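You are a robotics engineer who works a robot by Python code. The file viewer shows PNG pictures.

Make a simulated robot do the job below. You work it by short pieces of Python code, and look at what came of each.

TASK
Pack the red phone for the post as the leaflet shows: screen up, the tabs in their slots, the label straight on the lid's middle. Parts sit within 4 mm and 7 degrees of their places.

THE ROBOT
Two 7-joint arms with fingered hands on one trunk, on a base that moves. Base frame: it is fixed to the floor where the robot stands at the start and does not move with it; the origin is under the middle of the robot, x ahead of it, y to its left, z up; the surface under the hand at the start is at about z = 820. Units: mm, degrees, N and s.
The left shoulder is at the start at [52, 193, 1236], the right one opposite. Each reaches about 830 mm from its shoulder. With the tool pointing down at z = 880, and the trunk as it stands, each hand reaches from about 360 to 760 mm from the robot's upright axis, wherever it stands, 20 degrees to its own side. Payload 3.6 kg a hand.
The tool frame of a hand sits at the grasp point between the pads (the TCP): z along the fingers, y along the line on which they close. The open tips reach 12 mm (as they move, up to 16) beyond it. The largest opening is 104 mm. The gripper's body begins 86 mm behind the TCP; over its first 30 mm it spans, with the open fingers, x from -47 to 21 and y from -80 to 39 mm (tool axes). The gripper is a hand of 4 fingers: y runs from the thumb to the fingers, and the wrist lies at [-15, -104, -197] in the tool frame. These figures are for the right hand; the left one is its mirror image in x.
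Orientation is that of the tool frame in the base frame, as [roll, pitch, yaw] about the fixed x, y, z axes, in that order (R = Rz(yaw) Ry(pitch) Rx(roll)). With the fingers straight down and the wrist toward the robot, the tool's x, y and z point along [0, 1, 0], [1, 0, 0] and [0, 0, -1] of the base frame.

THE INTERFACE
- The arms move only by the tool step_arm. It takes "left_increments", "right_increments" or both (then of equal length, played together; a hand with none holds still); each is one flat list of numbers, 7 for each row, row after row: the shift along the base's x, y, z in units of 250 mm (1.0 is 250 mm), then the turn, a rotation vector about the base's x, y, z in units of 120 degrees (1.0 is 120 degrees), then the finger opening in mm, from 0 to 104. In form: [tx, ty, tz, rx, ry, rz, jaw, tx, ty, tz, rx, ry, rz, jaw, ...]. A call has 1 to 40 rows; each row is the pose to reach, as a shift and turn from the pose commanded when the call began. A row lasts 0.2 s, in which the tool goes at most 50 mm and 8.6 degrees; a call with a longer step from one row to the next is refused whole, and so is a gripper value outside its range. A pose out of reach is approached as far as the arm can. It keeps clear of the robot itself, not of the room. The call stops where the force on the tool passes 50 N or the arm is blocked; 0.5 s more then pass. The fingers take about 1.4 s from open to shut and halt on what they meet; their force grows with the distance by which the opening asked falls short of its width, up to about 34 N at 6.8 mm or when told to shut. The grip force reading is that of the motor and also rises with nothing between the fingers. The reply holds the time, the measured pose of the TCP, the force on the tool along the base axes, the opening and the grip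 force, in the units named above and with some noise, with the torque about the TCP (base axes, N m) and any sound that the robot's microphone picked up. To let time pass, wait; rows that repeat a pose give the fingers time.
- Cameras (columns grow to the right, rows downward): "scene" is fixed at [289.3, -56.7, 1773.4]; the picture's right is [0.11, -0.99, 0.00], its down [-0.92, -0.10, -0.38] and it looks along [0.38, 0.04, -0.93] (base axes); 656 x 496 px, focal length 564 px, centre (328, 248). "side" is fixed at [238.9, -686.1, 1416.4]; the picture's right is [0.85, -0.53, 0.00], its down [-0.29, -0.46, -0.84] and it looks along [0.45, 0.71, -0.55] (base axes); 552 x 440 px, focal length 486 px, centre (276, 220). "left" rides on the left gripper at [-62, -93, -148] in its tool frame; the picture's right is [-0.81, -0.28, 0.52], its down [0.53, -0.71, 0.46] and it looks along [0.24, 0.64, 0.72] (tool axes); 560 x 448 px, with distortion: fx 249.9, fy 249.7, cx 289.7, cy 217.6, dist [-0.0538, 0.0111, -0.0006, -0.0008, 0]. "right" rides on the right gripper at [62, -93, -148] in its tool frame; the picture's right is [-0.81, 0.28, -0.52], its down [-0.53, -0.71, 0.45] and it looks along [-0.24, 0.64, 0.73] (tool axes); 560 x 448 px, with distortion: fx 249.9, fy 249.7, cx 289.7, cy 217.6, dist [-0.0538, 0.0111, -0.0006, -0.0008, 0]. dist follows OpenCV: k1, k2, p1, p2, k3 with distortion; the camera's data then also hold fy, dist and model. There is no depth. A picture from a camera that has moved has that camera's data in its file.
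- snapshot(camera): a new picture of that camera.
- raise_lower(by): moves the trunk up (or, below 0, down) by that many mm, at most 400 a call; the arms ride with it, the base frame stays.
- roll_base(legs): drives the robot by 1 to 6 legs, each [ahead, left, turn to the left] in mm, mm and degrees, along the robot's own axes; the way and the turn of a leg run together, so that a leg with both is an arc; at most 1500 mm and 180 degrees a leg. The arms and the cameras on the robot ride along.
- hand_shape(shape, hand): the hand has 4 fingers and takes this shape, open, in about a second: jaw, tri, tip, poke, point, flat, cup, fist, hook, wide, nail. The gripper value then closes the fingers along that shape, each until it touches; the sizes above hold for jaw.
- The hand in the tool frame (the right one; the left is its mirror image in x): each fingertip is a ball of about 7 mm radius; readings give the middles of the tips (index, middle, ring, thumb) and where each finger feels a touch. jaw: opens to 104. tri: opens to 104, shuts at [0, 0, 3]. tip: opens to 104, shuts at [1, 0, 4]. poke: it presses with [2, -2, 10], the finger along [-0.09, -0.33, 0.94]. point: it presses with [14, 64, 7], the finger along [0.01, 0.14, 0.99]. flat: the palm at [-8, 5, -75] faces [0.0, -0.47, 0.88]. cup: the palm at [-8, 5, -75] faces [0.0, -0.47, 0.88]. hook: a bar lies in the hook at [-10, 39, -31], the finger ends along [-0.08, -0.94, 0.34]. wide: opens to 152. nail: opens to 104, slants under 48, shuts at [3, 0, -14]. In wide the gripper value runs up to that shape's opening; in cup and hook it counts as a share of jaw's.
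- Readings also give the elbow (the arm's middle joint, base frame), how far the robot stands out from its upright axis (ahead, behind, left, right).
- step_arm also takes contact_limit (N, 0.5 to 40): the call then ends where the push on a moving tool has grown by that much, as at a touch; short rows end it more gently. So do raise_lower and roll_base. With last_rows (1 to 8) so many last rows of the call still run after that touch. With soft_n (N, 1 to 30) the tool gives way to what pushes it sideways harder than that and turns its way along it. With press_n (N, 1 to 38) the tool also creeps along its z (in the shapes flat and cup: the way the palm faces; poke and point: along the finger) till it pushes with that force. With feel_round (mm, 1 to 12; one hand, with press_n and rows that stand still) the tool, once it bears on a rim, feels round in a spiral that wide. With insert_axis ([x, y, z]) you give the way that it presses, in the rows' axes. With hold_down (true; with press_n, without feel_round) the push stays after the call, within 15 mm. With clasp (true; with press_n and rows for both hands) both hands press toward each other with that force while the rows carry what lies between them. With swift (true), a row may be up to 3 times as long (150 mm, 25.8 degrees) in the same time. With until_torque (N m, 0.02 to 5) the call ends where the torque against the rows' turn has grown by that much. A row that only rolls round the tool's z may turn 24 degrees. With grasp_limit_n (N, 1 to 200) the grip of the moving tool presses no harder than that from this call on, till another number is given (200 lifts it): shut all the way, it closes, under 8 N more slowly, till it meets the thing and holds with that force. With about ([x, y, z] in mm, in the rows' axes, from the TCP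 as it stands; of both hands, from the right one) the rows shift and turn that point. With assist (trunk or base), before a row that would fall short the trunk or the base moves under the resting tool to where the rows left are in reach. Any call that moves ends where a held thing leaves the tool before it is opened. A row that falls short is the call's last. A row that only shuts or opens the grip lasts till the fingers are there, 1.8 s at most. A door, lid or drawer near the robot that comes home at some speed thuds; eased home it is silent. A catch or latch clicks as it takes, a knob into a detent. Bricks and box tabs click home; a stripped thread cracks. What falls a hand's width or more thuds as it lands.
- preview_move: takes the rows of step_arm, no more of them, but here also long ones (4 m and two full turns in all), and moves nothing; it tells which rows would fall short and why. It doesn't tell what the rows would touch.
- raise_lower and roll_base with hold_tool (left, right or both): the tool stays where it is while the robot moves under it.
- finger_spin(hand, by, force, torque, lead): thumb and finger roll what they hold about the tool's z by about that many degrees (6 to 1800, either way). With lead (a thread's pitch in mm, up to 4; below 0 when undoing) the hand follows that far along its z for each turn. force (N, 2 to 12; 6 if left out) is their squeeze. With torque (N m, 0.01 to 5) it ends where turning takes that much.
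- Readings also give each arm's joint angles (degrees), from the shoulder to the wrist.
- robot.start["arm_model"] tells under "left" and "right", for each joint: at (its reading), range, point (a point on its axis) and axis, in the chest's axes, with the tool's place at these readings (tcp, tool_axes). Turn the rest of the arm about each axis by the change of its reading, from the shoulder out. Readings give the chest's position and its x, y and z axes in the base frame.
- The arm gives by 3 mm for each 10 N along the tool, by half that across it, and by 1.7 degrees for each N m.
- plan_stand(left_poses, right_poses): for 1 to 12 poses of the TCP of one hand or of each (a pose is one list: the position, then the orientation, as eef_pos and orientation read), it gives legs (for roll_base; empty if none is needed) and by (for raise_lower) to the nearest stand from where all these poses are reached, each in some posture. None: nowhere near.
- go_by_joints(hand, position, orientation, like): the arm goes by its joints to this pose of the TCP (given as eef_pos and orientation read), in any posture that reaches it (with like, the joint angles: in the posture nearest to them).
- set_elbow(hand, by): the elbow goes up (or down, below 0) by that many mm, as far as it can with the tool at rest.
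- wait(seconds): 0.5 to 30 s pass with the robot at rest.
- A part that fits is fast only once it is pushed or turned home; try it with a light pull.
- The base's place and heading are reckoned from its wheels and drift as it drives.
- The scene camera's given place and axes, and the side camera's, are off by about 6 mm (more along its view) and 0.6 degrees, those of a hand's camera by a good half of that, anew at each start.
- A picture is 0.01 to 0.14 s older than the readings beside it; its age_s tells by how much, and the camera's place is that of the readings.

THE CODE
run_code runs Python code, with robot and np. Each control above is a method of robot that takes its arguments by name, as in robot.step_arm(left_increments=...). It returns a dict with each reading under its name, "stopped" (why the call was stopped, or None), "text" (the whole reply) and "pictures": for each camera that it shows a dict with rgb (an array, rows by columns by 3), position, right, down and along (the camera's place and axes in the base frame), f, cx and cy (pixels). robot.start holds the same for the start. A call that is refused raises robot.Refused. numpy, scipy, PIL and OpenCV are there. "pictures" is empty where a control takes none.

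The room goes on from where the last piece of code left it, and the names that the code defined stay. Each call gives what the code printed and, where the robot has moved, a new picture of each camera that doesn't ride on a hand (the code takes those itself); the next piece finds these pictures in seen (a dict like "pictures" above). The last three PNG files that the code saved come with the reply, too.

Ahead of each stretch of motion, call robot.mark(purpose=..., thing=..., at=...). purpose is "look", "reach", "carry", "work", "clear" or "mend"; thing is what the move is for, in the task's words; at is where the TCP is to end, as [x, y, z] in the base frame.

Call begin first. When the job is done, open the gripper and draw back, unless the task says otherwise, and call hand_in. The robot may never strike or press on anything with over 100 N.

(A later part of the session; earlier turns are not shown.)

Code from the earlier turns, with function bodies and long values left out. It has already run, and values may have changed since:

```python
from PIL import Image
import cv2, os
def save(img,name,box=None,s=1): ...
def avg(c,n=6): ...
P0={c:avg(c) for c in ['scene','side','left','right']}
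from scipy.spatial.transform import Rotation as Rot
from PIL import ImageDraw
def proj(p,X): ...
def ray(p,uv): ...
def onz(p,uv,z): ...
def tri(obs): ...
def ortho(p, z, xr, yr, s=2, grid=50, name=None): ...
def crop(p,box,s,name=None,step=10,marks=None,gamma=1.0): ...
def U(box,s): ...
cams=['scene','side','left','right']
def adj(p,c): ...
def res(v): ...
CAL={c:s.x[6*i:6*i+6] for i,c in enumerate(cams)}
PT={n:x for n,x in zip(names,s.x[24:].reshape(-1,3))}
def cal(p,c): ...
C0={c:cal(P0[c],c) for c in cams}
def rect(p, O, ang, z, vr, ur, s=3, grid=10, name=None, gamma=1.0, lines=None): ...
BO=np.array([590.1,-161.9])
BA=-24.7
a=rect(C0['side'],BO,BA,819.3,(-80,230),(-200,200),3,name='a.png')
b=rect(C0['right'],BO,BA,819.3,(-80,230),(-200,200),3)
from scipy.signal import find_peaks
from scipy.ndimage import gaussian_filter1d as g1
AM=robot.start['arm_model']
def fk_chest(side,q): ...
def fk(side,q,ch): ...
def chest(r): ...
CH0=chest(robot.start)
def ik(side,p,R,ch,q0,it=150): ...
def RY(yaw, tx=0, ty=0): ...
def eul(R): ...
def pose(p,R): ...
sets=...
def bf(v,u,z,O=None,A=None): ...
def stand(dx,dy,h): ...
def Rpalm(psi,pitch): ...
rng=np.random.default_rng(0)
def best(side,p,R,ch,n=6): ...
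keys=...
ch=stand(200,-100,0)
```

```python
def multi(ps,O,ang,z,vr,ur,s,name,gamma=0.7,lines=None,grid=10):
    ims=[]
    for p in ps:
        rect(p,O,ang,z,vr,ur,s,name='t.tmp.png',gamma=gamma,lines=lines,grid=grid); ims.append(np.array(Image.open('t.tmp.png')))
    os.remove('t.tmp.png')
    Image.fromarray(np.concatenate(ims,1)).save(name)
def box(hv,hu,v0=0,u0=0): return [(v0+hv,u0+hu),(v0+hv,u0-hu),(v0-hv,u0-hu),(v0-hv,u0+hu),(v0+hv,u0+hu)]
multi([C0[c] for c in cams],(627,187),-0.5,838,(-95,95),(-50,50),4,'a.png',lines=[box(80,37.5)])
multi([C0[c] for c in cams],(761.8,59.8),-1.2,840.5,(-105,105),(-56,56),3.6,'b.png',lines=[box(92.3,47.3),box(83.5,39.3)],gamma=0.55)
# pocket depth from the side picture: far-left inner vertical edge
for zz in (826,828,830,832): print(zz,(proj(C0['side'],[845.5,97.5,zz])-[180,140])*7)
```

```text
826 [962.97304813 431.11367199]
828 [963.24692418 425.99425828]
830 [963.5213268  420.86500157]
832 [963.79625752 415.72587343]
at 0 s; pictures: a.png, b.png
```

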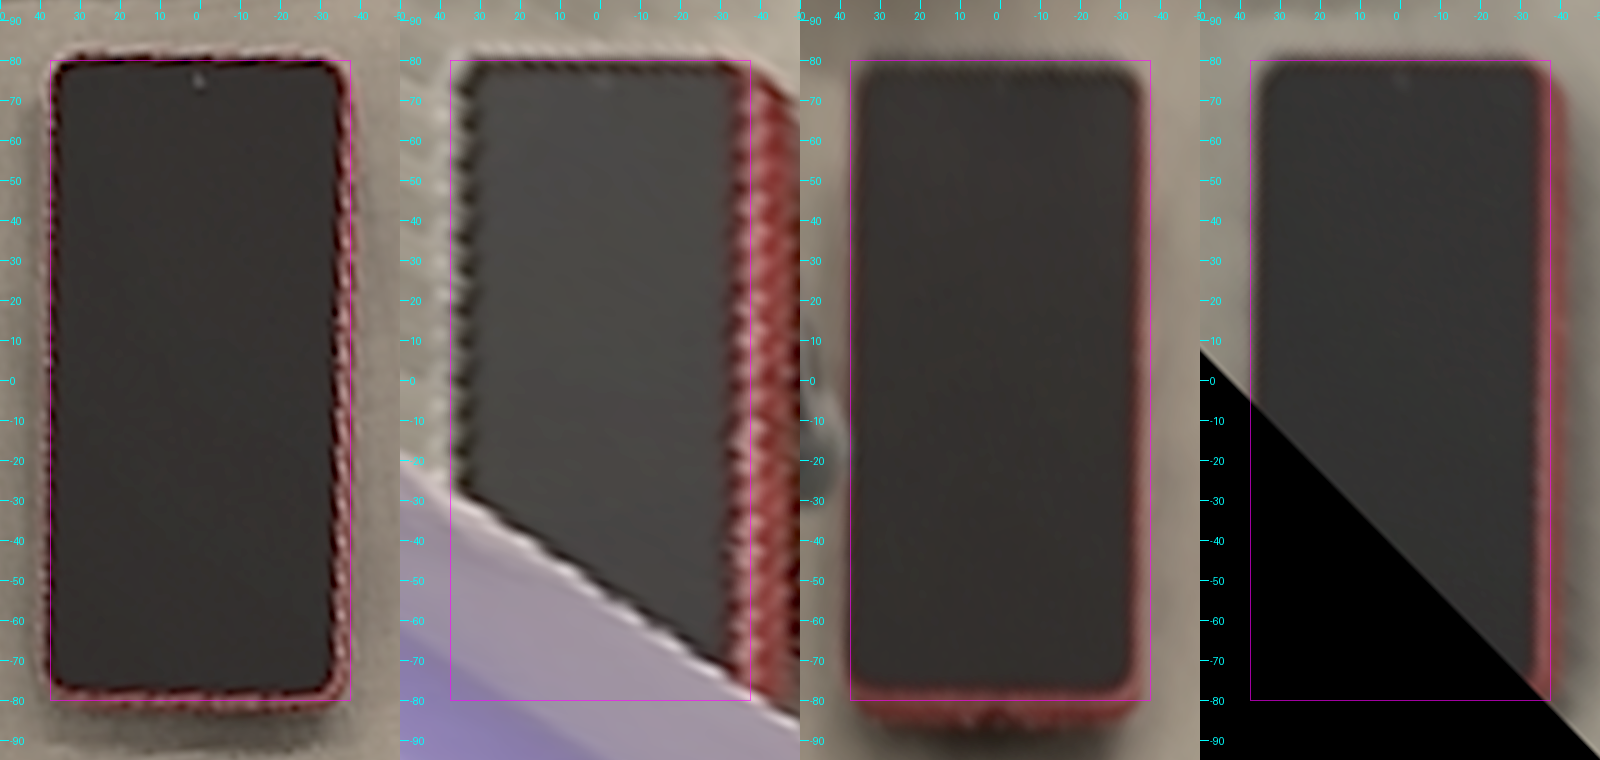

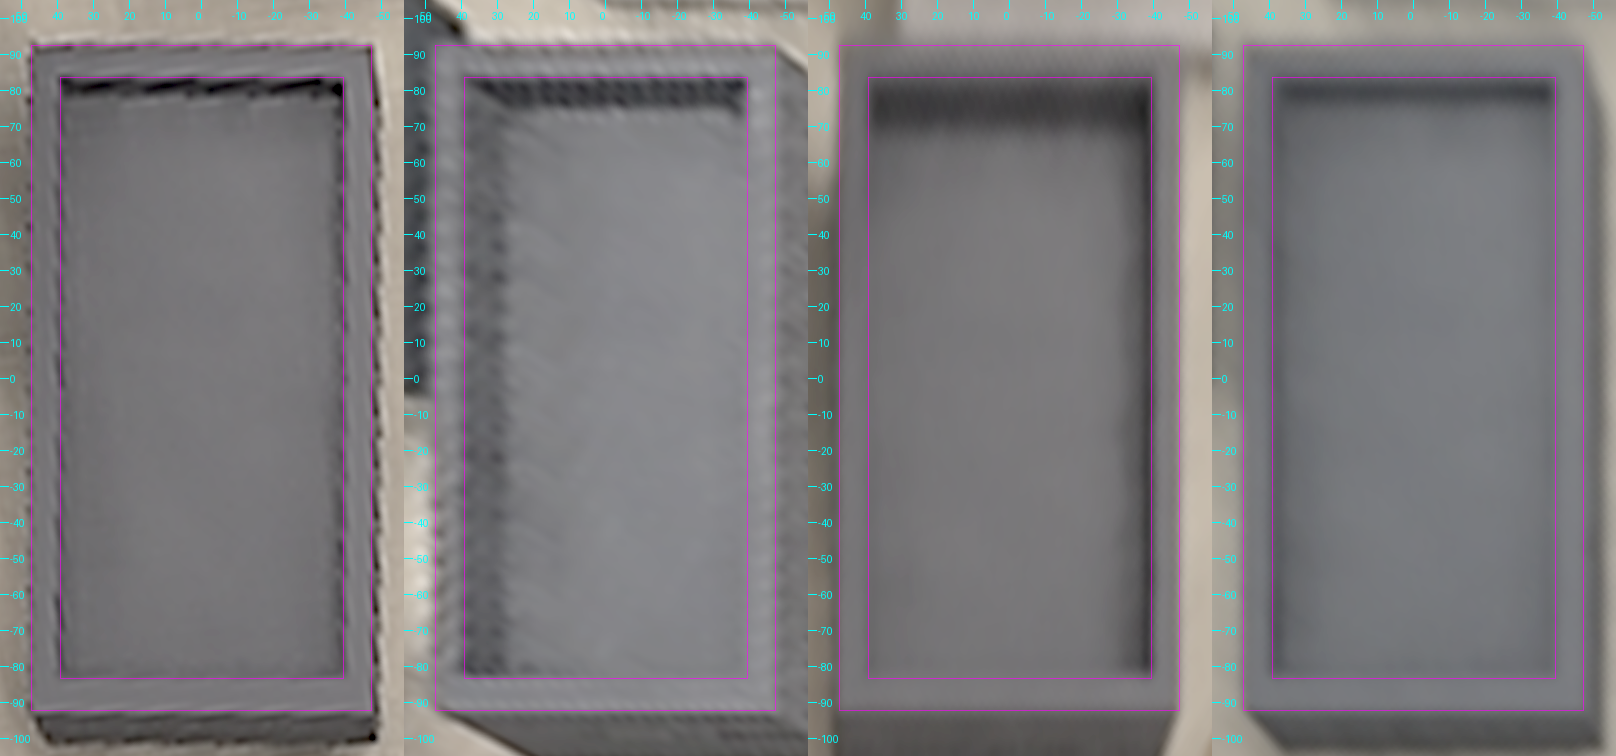

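```python
from scipy.spatial.transform import Slerp
from scipy.interpolate import PchipInterpolator
S=dict(robot.start); JAW={'left':104.0,'right':104.0}
def upd(r):
    for k,v in r.items():
        if k not in('pictures','text'): S[k]=v
    return r
def cur(sd): return np.array(S[sd+'_eef_pos'],float),Rot.from_euler('xyz',S[sd+'_orientation'],degrees=True).as_matrix()
def show(r,sides=('left','right')):
    print('t',r.get('t'),'stopped',r.get('stopped'))
    for sd in sides:
        print(' ',sd,S[sd+'_eef_pos'],S[sd+'_orientation'],'F',S[sd+'_wrist_force'],'M',S[sd+'_moment'],'w',S[sd+'_grip_width'],S[sd+'_grasp_force'],'\n     q',S[sd+'_joint angles'],'elb',S[sd+'_elbow'],'tips',S[sd+'_fingertips'])
    known=('t:','left_eef','left_ori','left_wrist','left_mom','left_gr','left_shape','left_fingertips','left_joint','left_elbow','right_eef','right_ori','right_wrist','right_mom','right_gr','right_shape','right_fingertips','right_joint','right_elbow','trunk tr','robot x','stands','chest')
    for l in r['text'].split('\n'):
        if not l.startswith(known): print('  >',l)
def curve(sd,wps,vmax=44,wmax=7.6,start=None):
    # wps: (p,R,jaw); returns function of s in [0,1] and a length in rows
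    p0,R0=cur(sd) if start is None else start[:2]
    ps=[p0];Rs=[R0];js=[JAW[sd] if start is None else start[2]]
    for p,R,j in wps:
        ps.append(ps[-1] if p is None else np.array(p,float)); Rs.append(Rs[-1] if R is None else R); js.append(js[-1] if j is None else j)
    L=[max(np.linalg.norm(ps[i+1]-ps[i])/vmax,np.degrees(Rot.from_matrix(Rs[i+1]@Rs[i].T).magnitude())/wmax,abs(js[i+1]-js[i])/15,0.05) for i in range(len(ps)-1)]
    T=np.r_[0,np.cumsum(L)]
    fp=PchipInterpolator(T,np.array(ps)); fr=Slerp(T,Rot.from_matrix(np.array(Rs)))
    ts=np.linspace(0,T[-1],400); pp=fp(ts); rr=fr(ts); jj=np.interp(ts,T,js)
    dl=np.maximum.reduce([np.linalg.norm(np.diff(pp,axis=0),axis=1)/vmax,np.degrees((rr[1:]*rr[:-1].inv()).magnitude())/wmax,np.abs(np.diff(jj))/15,np.full(399,1e-6)])
    A=np.r_[0,np.cumsum(dl)]
    def f(s):
        t=np.clip(np.interp(s*A[-1],A,ts),0,T[-1]); return fp(t),fr(t).as_matrix(),float(np.interp(t,T,js))
    return f,A[-1]
def ease(n):
    w=np.ones(n)
    if n>=3: w[0]=.55; w[-1]=.4
    if n>=6: w[-2]=.8
    return np.cumsum(w)/w.sum()
def rows(sd,poses):
    p0,R0=cur(sd); out=[]
    for p,R,j in poses:
        out+=list((np.array(p)-p0)/250)+list(np.degrees(Rot.from_matrix(R@R0.T).as_rotvec())/120)+[float(j)]
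    return [float(x) for x in out]
def plan(left=None,right=None,vmax=44,wmax=7.6,n=None):
    cs={sd:curve(sd,w,vmax,wmax) for sd,w in(('left',left),('right',right)) if w}
    Lm=max(c[1] for c in cs.values())
    if n is None: n=int(np.ceil(Lm+1.3)) if Lm>1 else 1
    return {sd:[c[0](s) for s in ease(n)] for sd,c in cs.items()}
def run(pl,quiet=False,**kw):
    r=upd(robot.step_arm(**{sd+'_increments':rows(sd,ps) for sd,ps in pl.items()},**kw))
    for sd,ps in pl.items(): JAW[sd]=ps[-1][2]
    if not quiet: show(r,list(pl))
    return r
def prev(pl): 
    t=robot.preview_move(**{sd+'_increments':rows(sd,ps) for sd,ps in pl.items()})['text']; print('rows',{k:len(v) for k,v in pl.items()},t)
def go(left=None,right=None,vmax=44,wmax=7.6,n=None,quiet=False,**kw): return run(plan(left,right,vmax,wmax,n),quiet,**kw)
robot.mark(purpose='reach',thing='foam cradle',at=[740,60,834])
r=upd(robot.roll_base(legs=[[197,-98,0]])); print(r['text'])
```

```text
t: 2.1
left_eef_pos: [608.7, 97.3, 980.1]
left_orientation: [180.0, 0.0, 89.8]
left_wrist_force: [-0.6, -0.2, 0.0]
left_moment: [-0.01, -0.03, 0.02]
left_grip_width: 103.7
left_grasp_force: 0.1
left_shape: jaw
left_fingertips: [[-6.0, 57.9, 3.2], [11.5, 58.6, 4.4], [27.9, 59.9, -0.3], [0.3, -58.4, 1.7]]
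left_joint angles: [34.1, 0.4, 4.1, 139.0, 2.3, -114.8, -2.7]
left_elbow: [346.2, 101.0, 936.3]
right_eef_pos: [718.5, -271.9, 1133.2]
right_orientation: [180.0, 0.0, 89.9]
right_wrist_force: [-0.5, -0.5, 0.1]
right_moment: [-0.01, -0.01, 0.0]
right_grip_width: 103.8
right_grasp_force: 0.1
right_shape: jaw
right_fingertips: [[6.1, 58.5, 3.3], [-11.0, 59.4, 4.3], [-28.3, 58.9, -0.4], [0.1, -58.3, 2.1]]
right_joint angles: [94.3, 45.3, -49.8, 113.3, -123.8, 99.7, -128.2]
right_elbow: [475.3, -498.9, 1185.6]
trunk travel left (down, up): [-464.0, 72.0]
robot x, y, heading: [196.1, -96.8, -0.1]
stands out: [601.0, 260.0, 269.0, 476.0]
chest position: [226.8, -97.8, 1243.0]
chest axes: [[0.9311, -0.0012, -0.3647], [0.0013, 1.0, 0.0002], [0.3647, -0.0006, 0.9311]]
at 2 s; pictures: scene, side
```

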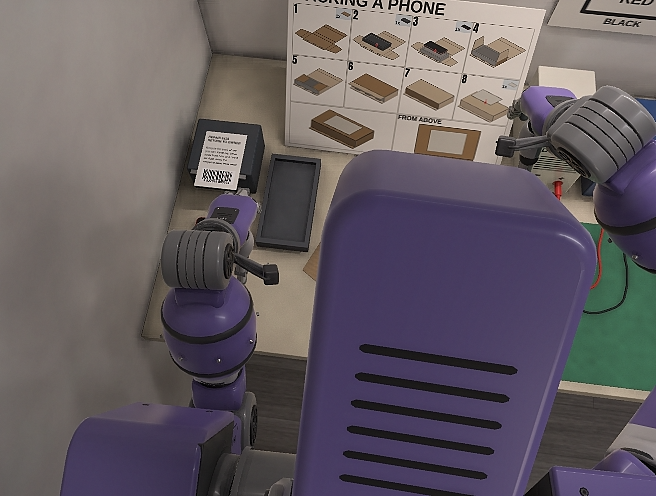

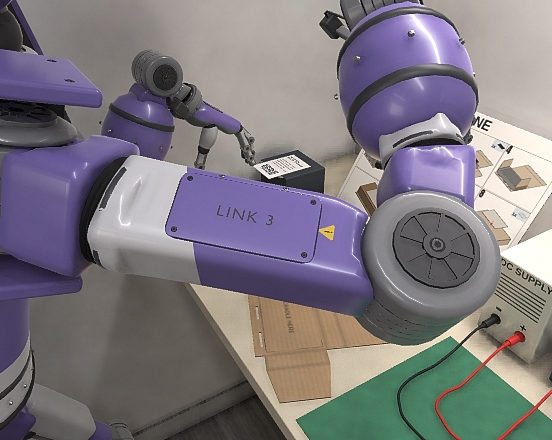

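```python
P1={c:avg(c,4) for c in ['left','right']}
def over(p,pts,name,s=2.2,box=None,gamma=0.8):
    uv=proj(p,np.array(pts)); h,w=p['rgb'].shape[:2]
    return crop(p,box or (0,0,w,h),s,name,step=20,marks=uv,gamma=gamma)
for c,n in (('left','a.png'),('right','b.png')):
    over(cal(P1[c],c),list(PT.values()),n)
```

```text
at 2 s; pictures: a.png, b.png
```

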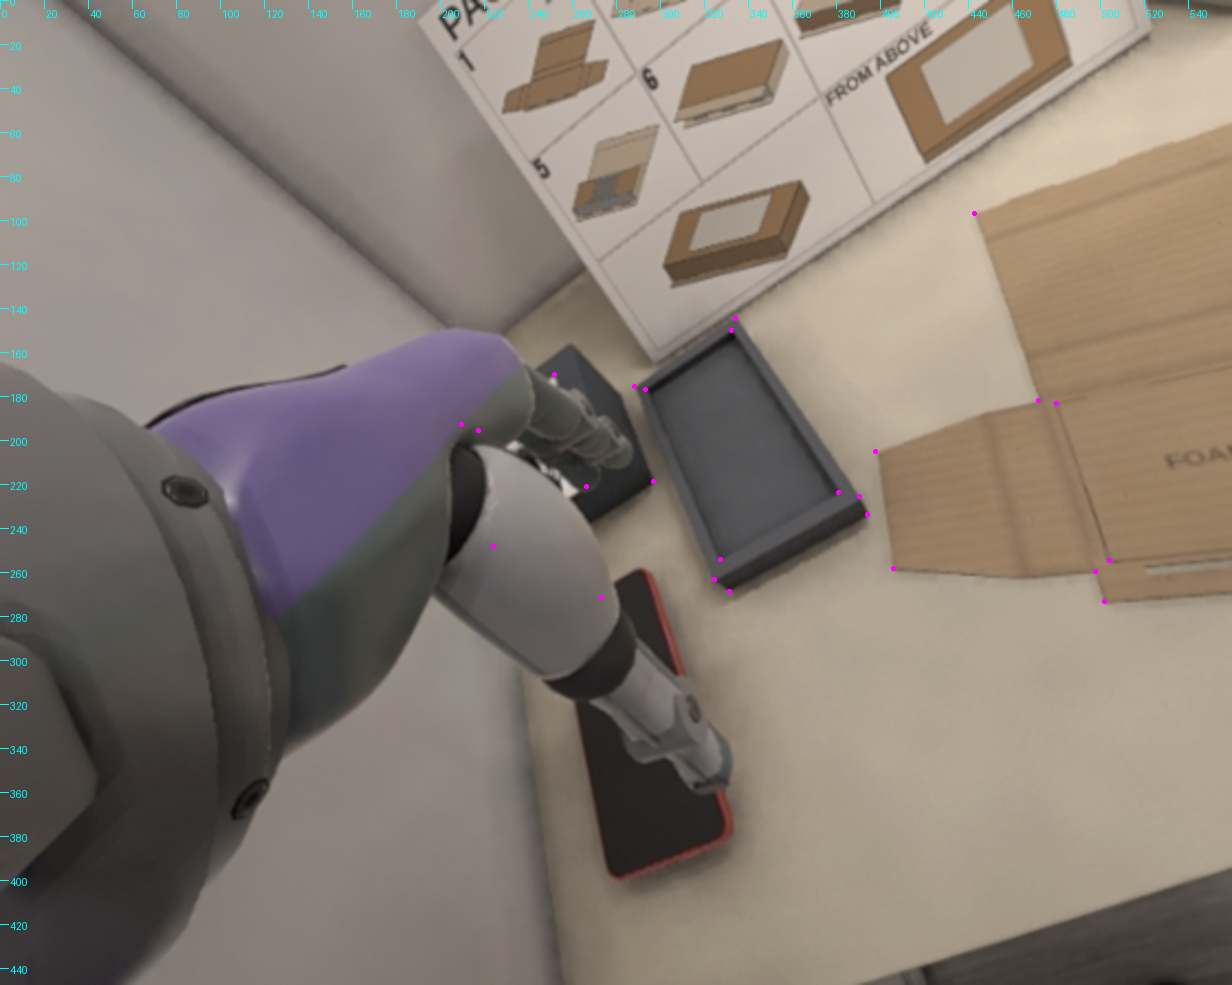

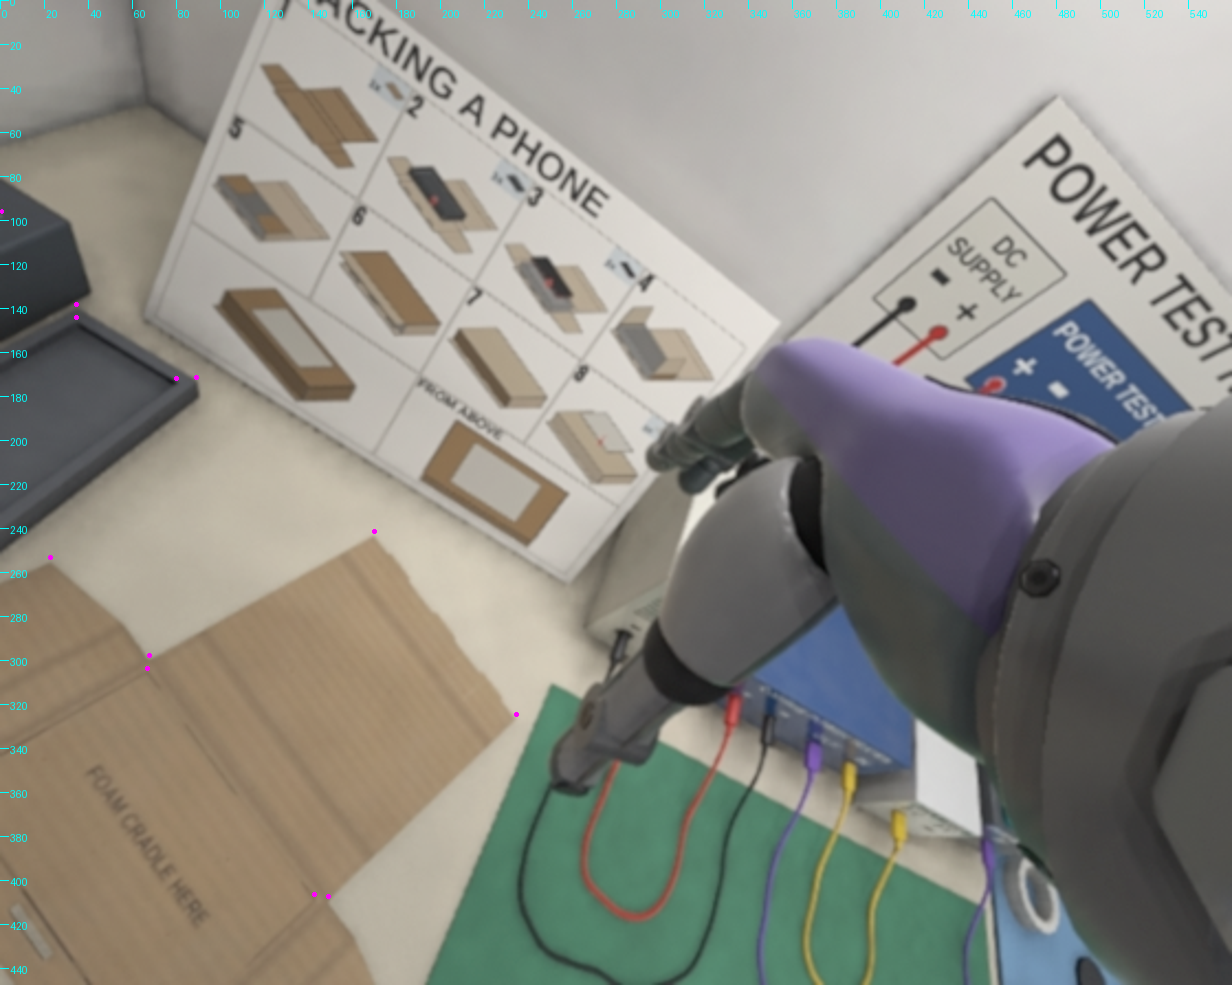

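```python
CH=chest(S)
def ikinfo(sd,p,R,q0,name=''):
    q,e,pts=ik(sd,np.array(p,float),R,chest(S),q0); print(name,'err',round(e,3),q.round(),'elbow',pts[3].round(),'wrist',pts[5].round()); return q
qR=[25,20,5,120,40,-100,-50]
for z in (930,880,822):
  for u in (-200,-160):
    ikinfo('right',bf(0,u,z),RY(155.3,-10),qR,f'{z} {u}')
ikinfo('right',bf(0,-30,850),RY(155.3,-10),qR,'end')
ikinfo('right',bf(190,0,822),RY(65.3,10),qR,'lid')
ikinfo('right',bf(30,0,960),RY(65.3,0),qR,'lid top')
ikinfo('right',bf(-90,0,850),RY(65.3,0),qR,'lid end')
pl=plan(left=[([735,62,905],RY(-1.2),104)]); prev(pl)
pl=plan(left=[([735,62,905],RY(-1.2),104),([738,60,834],RY(-1.2),104)]); prev(pl)
```

```text
930 -200 err 0.0 [  14.   19.   31.  129.   75. -109.  -53.] elbow [ 232. -406.  945.] wrist [ 463. -474. 1106.]
930 -160 err 0.0 [  17.   16.   24.  130.   70. -107.  -50.] elbow [ 249. -389.  938.] wrist [ 480. -438. 1106.]
880 -200 err 0.0 [   9.   18.   28.  123.   72. -101.  -62.] elbow [ 206. -401.  945.] wrist [ 463. -474. 1056.]
880 -160 err 0.0 [  11.   16.   22.  125.   67. -100.  -58.] elbow [ 220. -386.  938.] wrist [ 480. -438. 1056.]
822 -200 err 0.0 [  5.  18.  24. 115.  69. -93. -71.] elbow [ 189. -397.  947.] wrist [ 463. -474.  998.]
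822 -160 err 0.0 [  8.  15.  19. 117.  64. -91. -67.] elbow [ 202. -382.  939.] wrist [ 480. -438.  998.]
end err 0.0 [ 19.   7.   1. 118.  48. -90. -53.] elbow [ 263. -327.  925.] wrist [ 534. -320. 1026.]
lid err 0.0 [ 48. -11.   2.  80. -23. -82.  23.] elbow [ 411. -230.  976.] wrist [ 694. -226. 1034.]
lid top err 0.0 [  31.  -17.  -22.  128.  -40. -108.   22.] elbow [ 320. -188.  949.] wrist [ 516. -144. 1157.]
lid end err 0.0 [ -6. -22. -33. 128. -55. -79.  33.] elbow [ 135. -159.  974.] wrist [ 407.  -94. 1047.]
rows {'left': 14} every row is in reach
left fingertips at the last pose, as now bent (base frame): [[728.0, 4.0, 903.0], [745.0, 3.0, 902.0], [762.0, 1.0, 906.0], [736.0, 121.0, 904.0]]
rows {'left': 15} every row is in reach
left fingertips at the last pose, as now bent (base frame): [[731.0, 2.0, 832.0], [748.0, 1.0, 831.0], [765.0, -1.0, 835.0], [739.0, 119.0, 833.0]]
at 2 s; pictures: scene, side
```

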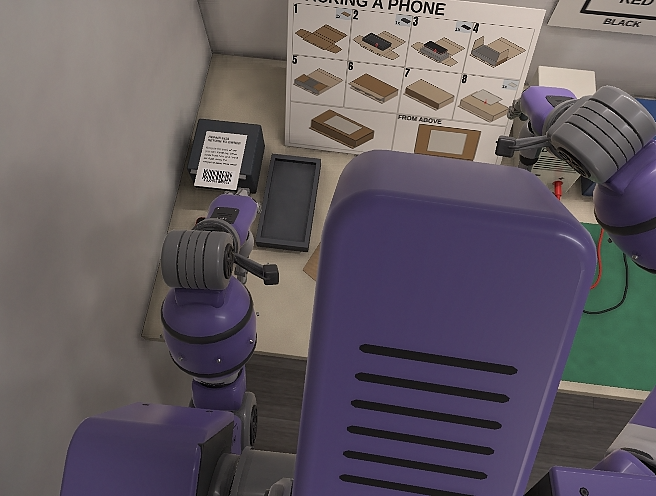

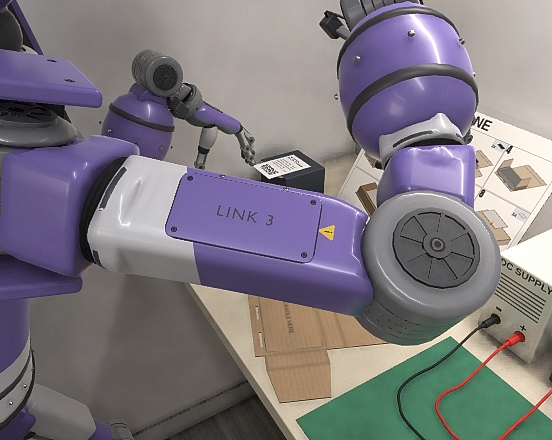

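```python
qa=np.array(S['right_joint angles']); qb=ikinfo('right',bf(0,-205,930),RY(155.3,-10),qR)
for s in np.linspace(0,1,11):
    p,R,pts,_=fk('right',qa+(qb-qa)*s,CH); print(round(s,1),p.round(),'z',R[:,2].round(2),'elb',pts[3].round(),'wr',pts[5].round())
print(robot.preview_move(right_increments=rows('right',[(bf(0,-205,930),RY(155.3,-10),104)]))['text'])
# leaflet top corners
print(tri([(C0['side'],(330+337/5,70+55/5)),(C0['right'],(490/2,2/2))]), tri([(C0['scene'],(275+1218/4.5,45/4.5)),(C0['right'],(786/2,258/2))]))
```

```text
err 0.0 [  14.   19.   32.  128.   76. -109.  -54.] elbow [ 230. -408.  946.] wrist [ 461. -479. 1106.]
0.0 [ 717. -272. 1132.] z [ 0.  0. -1.] elb [ 475. -497. 1185.] wr [ 613. -287. 1329.]
0.1 [ 676. -149. 1155.] z [-0.16  0.53 -0.83] elb [ 474. -488. 1152.] wr [ 610. -291. 1315.]
0.2 [ 626.  -84. 1245.] z [-0.38  0.87 -0.32] elb [ 467. -479. 1120.] wr [ 606. -300. 1299.]
0.3 [ 609. -104. 1357.] z [-0.44  0.83  0.35] elb [ 454. -471. 1087.] wr [ 602. -314. 1280.]
0.4 [ 641. -196. 1431.] z [-0.24  0.44  0.87] elb [ 436. -462. 1056.] wr [ 596. -332. 1259.]
0.5 [ 706. -313. 1421.] z [ 0.16 -0.09  0.98] elb [ 413. -454. 1027.] wr [ 587. -354. 1236.]
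0.6 [ 762. -407. 1326.] z [ 0.56 -0.5   0.66] elb [ 384. -445. 1001.] wr [ 574. -378. 1209.]
0.7 [ 775. -444. 1185.] z [ 0.78 -0.62  0.06] elb [ 351. -436.  979.] wr [ 555. -404. 1182.]
0.8 [ 729. -428. 1051.] z [ 0.73 -0.45 -0.52] elb [ 314. -427.  962.] wr [ 530. -430. 1154.]
0.9 [ 631. -384.  962.] z [ 0.46 -0.13 -0.88] elb [ 273. -418.  951.] wr [ 499. -455. 1128.]
1.0 [ 504. -348.  930.] z [ 0.07  0.16 -0.98] elb [ 230. -408.  946.] wr [ 461. -479. 1106.]
right hand would fall short: row 1 (row 1: joint 7 at its end (1 is at the shoulder); short by 114.0 mm and 25.0 degrees; another posture of the arm reaches the last pose; with assist the robot looks for a place from which the rows are in reach)
right fingertips at the last pose, as now bent (base frame): [[522.0, -294.0, 936.0], [538.0, -300.0, 936.0], [553.0, -307.0, 940.0], [479.0, -401.0, 917.0]]
(array([1032.76013829,   77.48187471, 1083.88065654]), [array([-0.1,  0.6]), array([ 0.3, -0.8])]) (array([1023.83877283, -339.78908888, 1080.12231177]), [array([0.1, 0. ]), array([-0. , -0.1])])
at 2 s; pictures: scene, side
```

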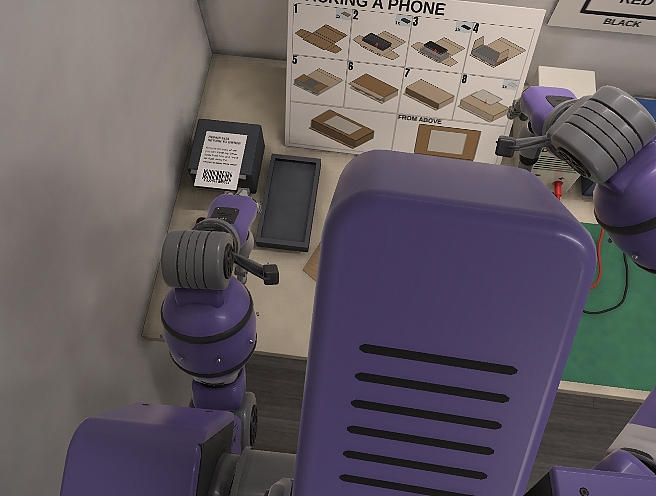

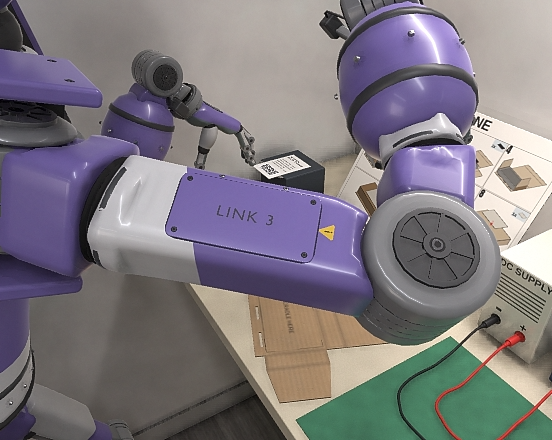

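```python
pR=bf(0,-205,930); RR=RY(155.3,-10)
robot.mark(purpose='reach',thing='right side flap of the box',at=[float(x) for x in pR])
try:
    r=upd(robot.go_by_joints(hand='right',position=[float(x) for x in pR],orientation=[float(x) for x in eul(RR)],like=[float(x) for x in qb])); show(r)
except robot.Refused as e: print('refused',e)
```

```text
t 8.1 stopped None
  left [608.5, 97.3, 980.4] [180.0, 0.0, 89.8] F [-0.5, -0.3, -0.6] M [-0.03, -0.01, -0.01] w 103.7 0.0 
     q [34.2, 0.4, 4.1, 139.1, 2.3, -114.9, -2.7] elb [344.8, 98.1, 939.3] tips [[-6.0, 57.9, 3.2], [11.5, 58.6, 4.4], [27.9, 59.9, -0.3], [0.3, -58.4, 1.7]]
  right [503.7, -348.0, 930.7] [170.0, 0.0, 155.2] F [0.6, -0.4, -0.4] M [-0.03, -0.02, -0.01] w 104.0 0.0 
     q [8.6, 26.9, 29.0, 128.6, 80.3, -99.5, -51.8] elb [211.3, -445.6, 964.3] tips [[6.1, 58.5, 3.3], [-11.0, 59.4, 4.3], [-28.7, 59.6, -0.5], [0.1, -58.3, 2.1]]
at 8 s; pictures: scene, side
```

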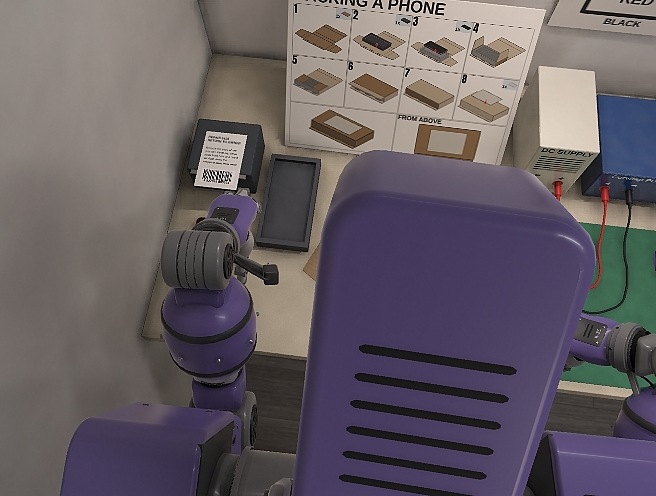

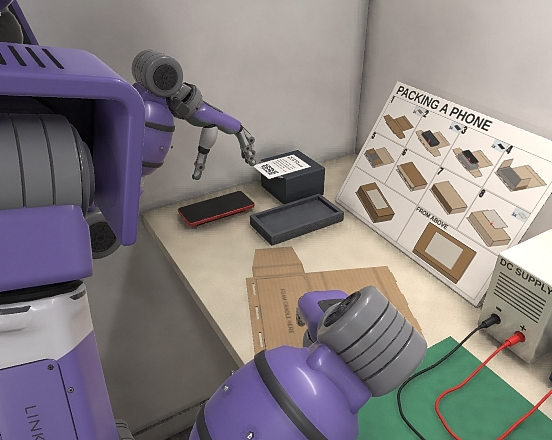

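```python
robot.mark(purpose='reach',thing='foam cradle',at=[736,60,834])
r=go(left=[([725,62,925],RY(10),104),([736,59,878],RY(-1.2),104)])
P2={c:avg(c,4) for c in ['left','right']}
for c,n in (('left','a.png'),('right','b.png')):
    over(cal(P2[c],c),list(PT.values()),n)
```

```text
t 11.4 stopped None
  left [737.0, 58.9, 877.3] [-179.8, 0.2, -1.3] F [-0.4, 0.4, -0.9] M [0.04, -0.01, 0.03] w 103.7 0.0 
     q [63.7, 17.6, -15.7, 64.6, 61.2, -97.8, -78.1] elb [466.7, 180.5, 1036.1] tips [[-6.0, 57.9, 3.2], [11.5, 58.6, 4.4], [27.9, 59.9, -0.3], [0.3, -58.4, 1.7]]
  > left joints allow a turn about the tool's z of: [40.0, -230.0]
at 11 s; pictures: scene, side, a.png, b.png
```

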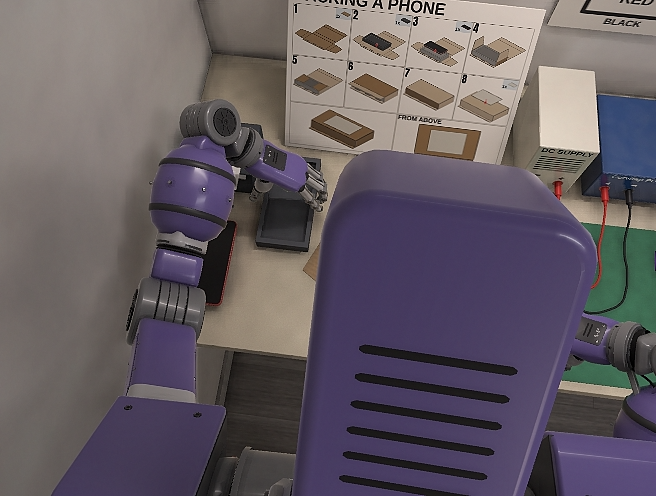

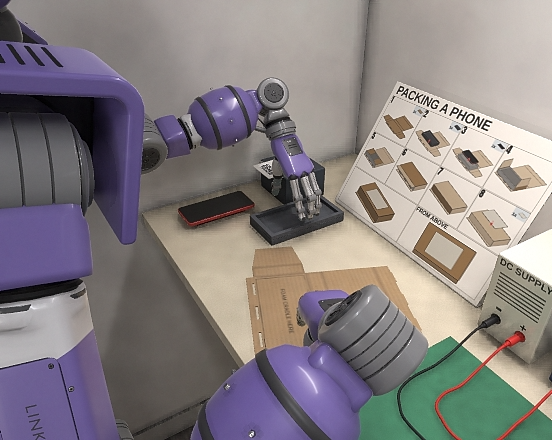

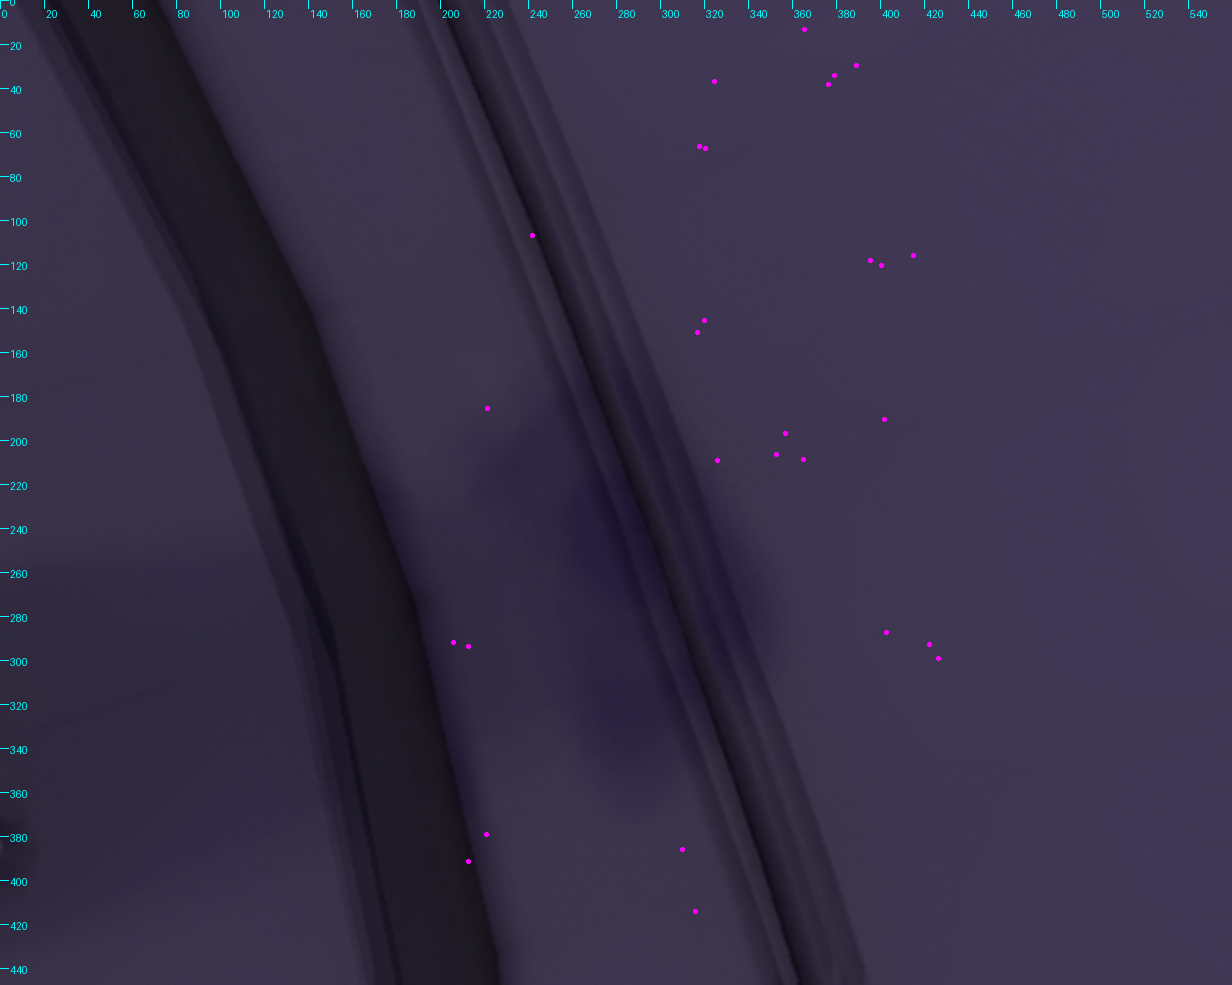

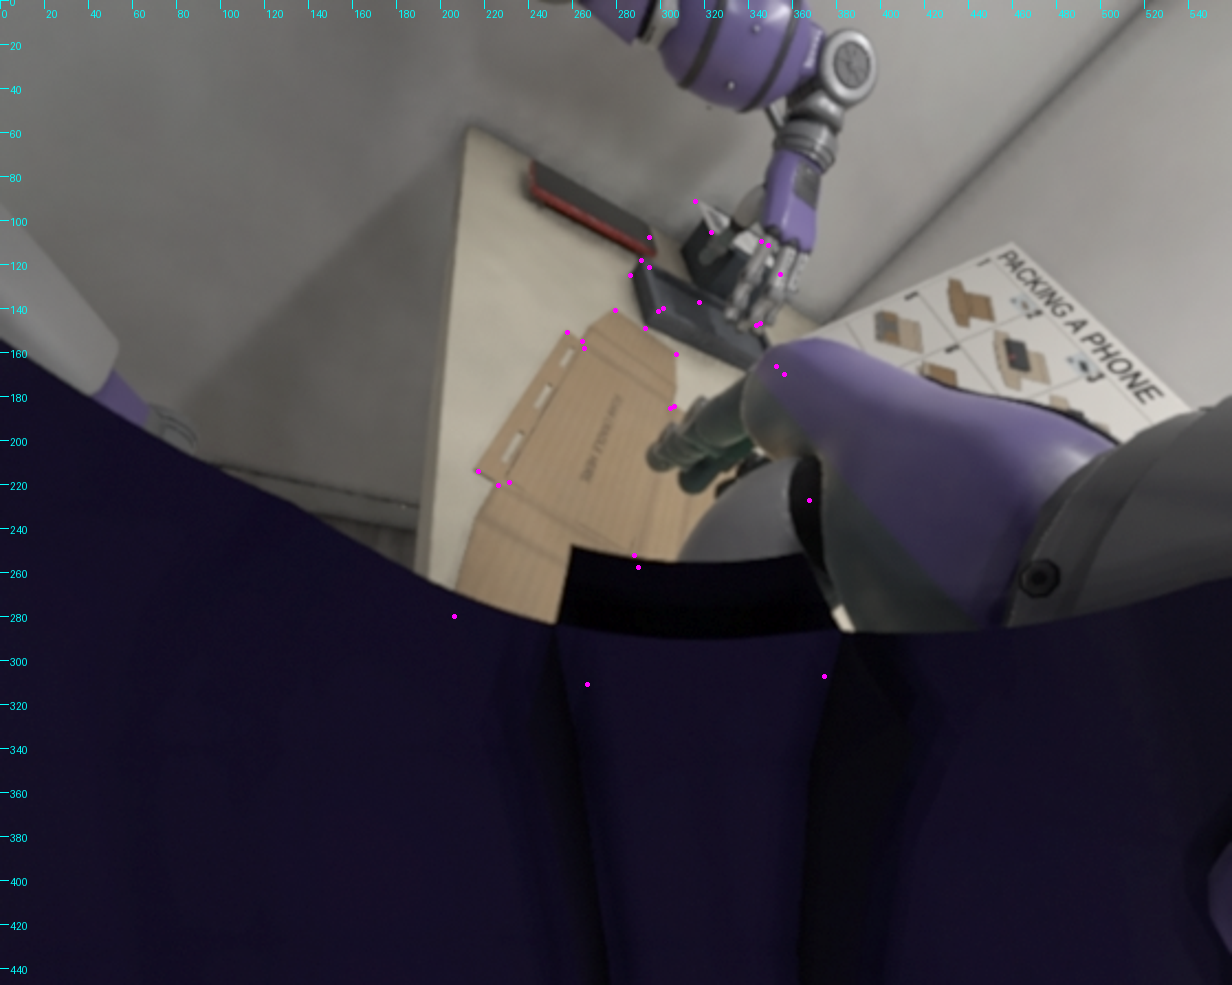

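```python
from scipy.ndimage import map_coordinates, gaussian_filter
def avg(c,n=4):
    ps=[robot.snapshot(camera=c)['pictures'][c] for i in range(n)]
    p=dict(ps[-1]); p['rgb']=np.clip(np.mean([q['rgb'].astype(float) for q in ps],0)+.5,0,255).astype(np.uint8)
    for k in('position','right','down','along'): p[k]=np.mean([q[k] for q in ps],0)
    p['sd']=np.std([q['position'] for q in ps],0); p['cam']=c
    return p
print(avg('right',4)['sd'])
def place(pts,pose):  # pose: x,y,z,yaw ; pts in (v,u,h)
    return Rot.from_euler('z',pose[3],degrees=True).apply(np.asarray(pts,float))+np.array(pose[:3])
def poly(pts,closed=True):
    return [(pts[i],pts[(i+1)%len(pts)]) for i in range(len(pts)-(0 if closed else 1))]
def samples(segs,ds=6,margin=3):
    A=[];B=[];I=[]
    for i,(a,b) in enumerate(segs):
        a=np.array(a,float);b=np.array(b,float);L=np.linalg.norm(b-a)
        for t in np.linspace(margin/L,1-margin/L,max(2,int(L/ds))): A.append(a+(b-a)*t);B.append((b-a)/L);I.append(i)
    return np.array(A),np.array(B),np.array(I)
def findedges(p,X,D,w=3.0,minstr=4,chan=None,pol=0,ridge=False):
    img=p['rgb'].astype(float)
    g=img.mean(2) if chan is None else img@np.array(chan)
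    g=gaussian_filter(g,0.6)
    uv=proj(p,X); t=proj(p,X+D)-uv; t/=np.linalg.norm(t,axis=1)[:,None]; n=np.c_[-t[:,1],t[:,0]]
    ss=np.arange(-w-1,w+1.01,0.25); prof=0
    for k in(-1,0,1):
        q=uv[:,None]+ss[None,:,None]*n[:,None]+k*t[:,None]
        prof=prof+map_coordinates(g,[q[...,1]-.5,q[...,0]-.5],order=3,mode='nearest')/3
    if ridge: d=(prof[:,8:]+prof[:,:-8])/2-prof[:,4:-4]; s2=ss[4:-4]
    else:
        d=(prof[:,4:]-prof[:,:-4]); s2=ss[2:-2]; d=np.abs(d) if pol==0 else d*pol
    k=d.argmax(1); r=np.arange(len(k)); ok=(k>0)&(k<d.shape[1]-1)&(d[r,k]>minstr)
    k=np.clip(k,1,d.shape[1]-2); a,b,c=d[r,k-1],d[r,k],d[r,k+1]
    off=s2[k]+0.25*0.5*(a-c)/np.where(np.abs(a-2*b+c)<1e-9,-1e-9,a-2*b+c)
    h,w_=g.shape; ok&=(uv[:,0]>4)&(uv[:,0]<w_-4)&(uv[:,1]>4)&(uv[:,1]<h-4)&((X-p['position'])@p['along']>20)
    return uv+off[:,None]*n,n,ok
# hand-picked points in the new pictures, refined by eye on enlargements
crop(P1['left'],(280,85,560,285),4.4,'a.png',gamma=.75)
crop(P1['right'],(0,125,245,448),3.8,'b.png',gamma=.75)
crop(P2['right'],(200,85,370,285),6,'c.png',gamma=.75)
```

```text
[0. 0. 0.]
at 11 s; pictures: a.png, b.png, c.png
```

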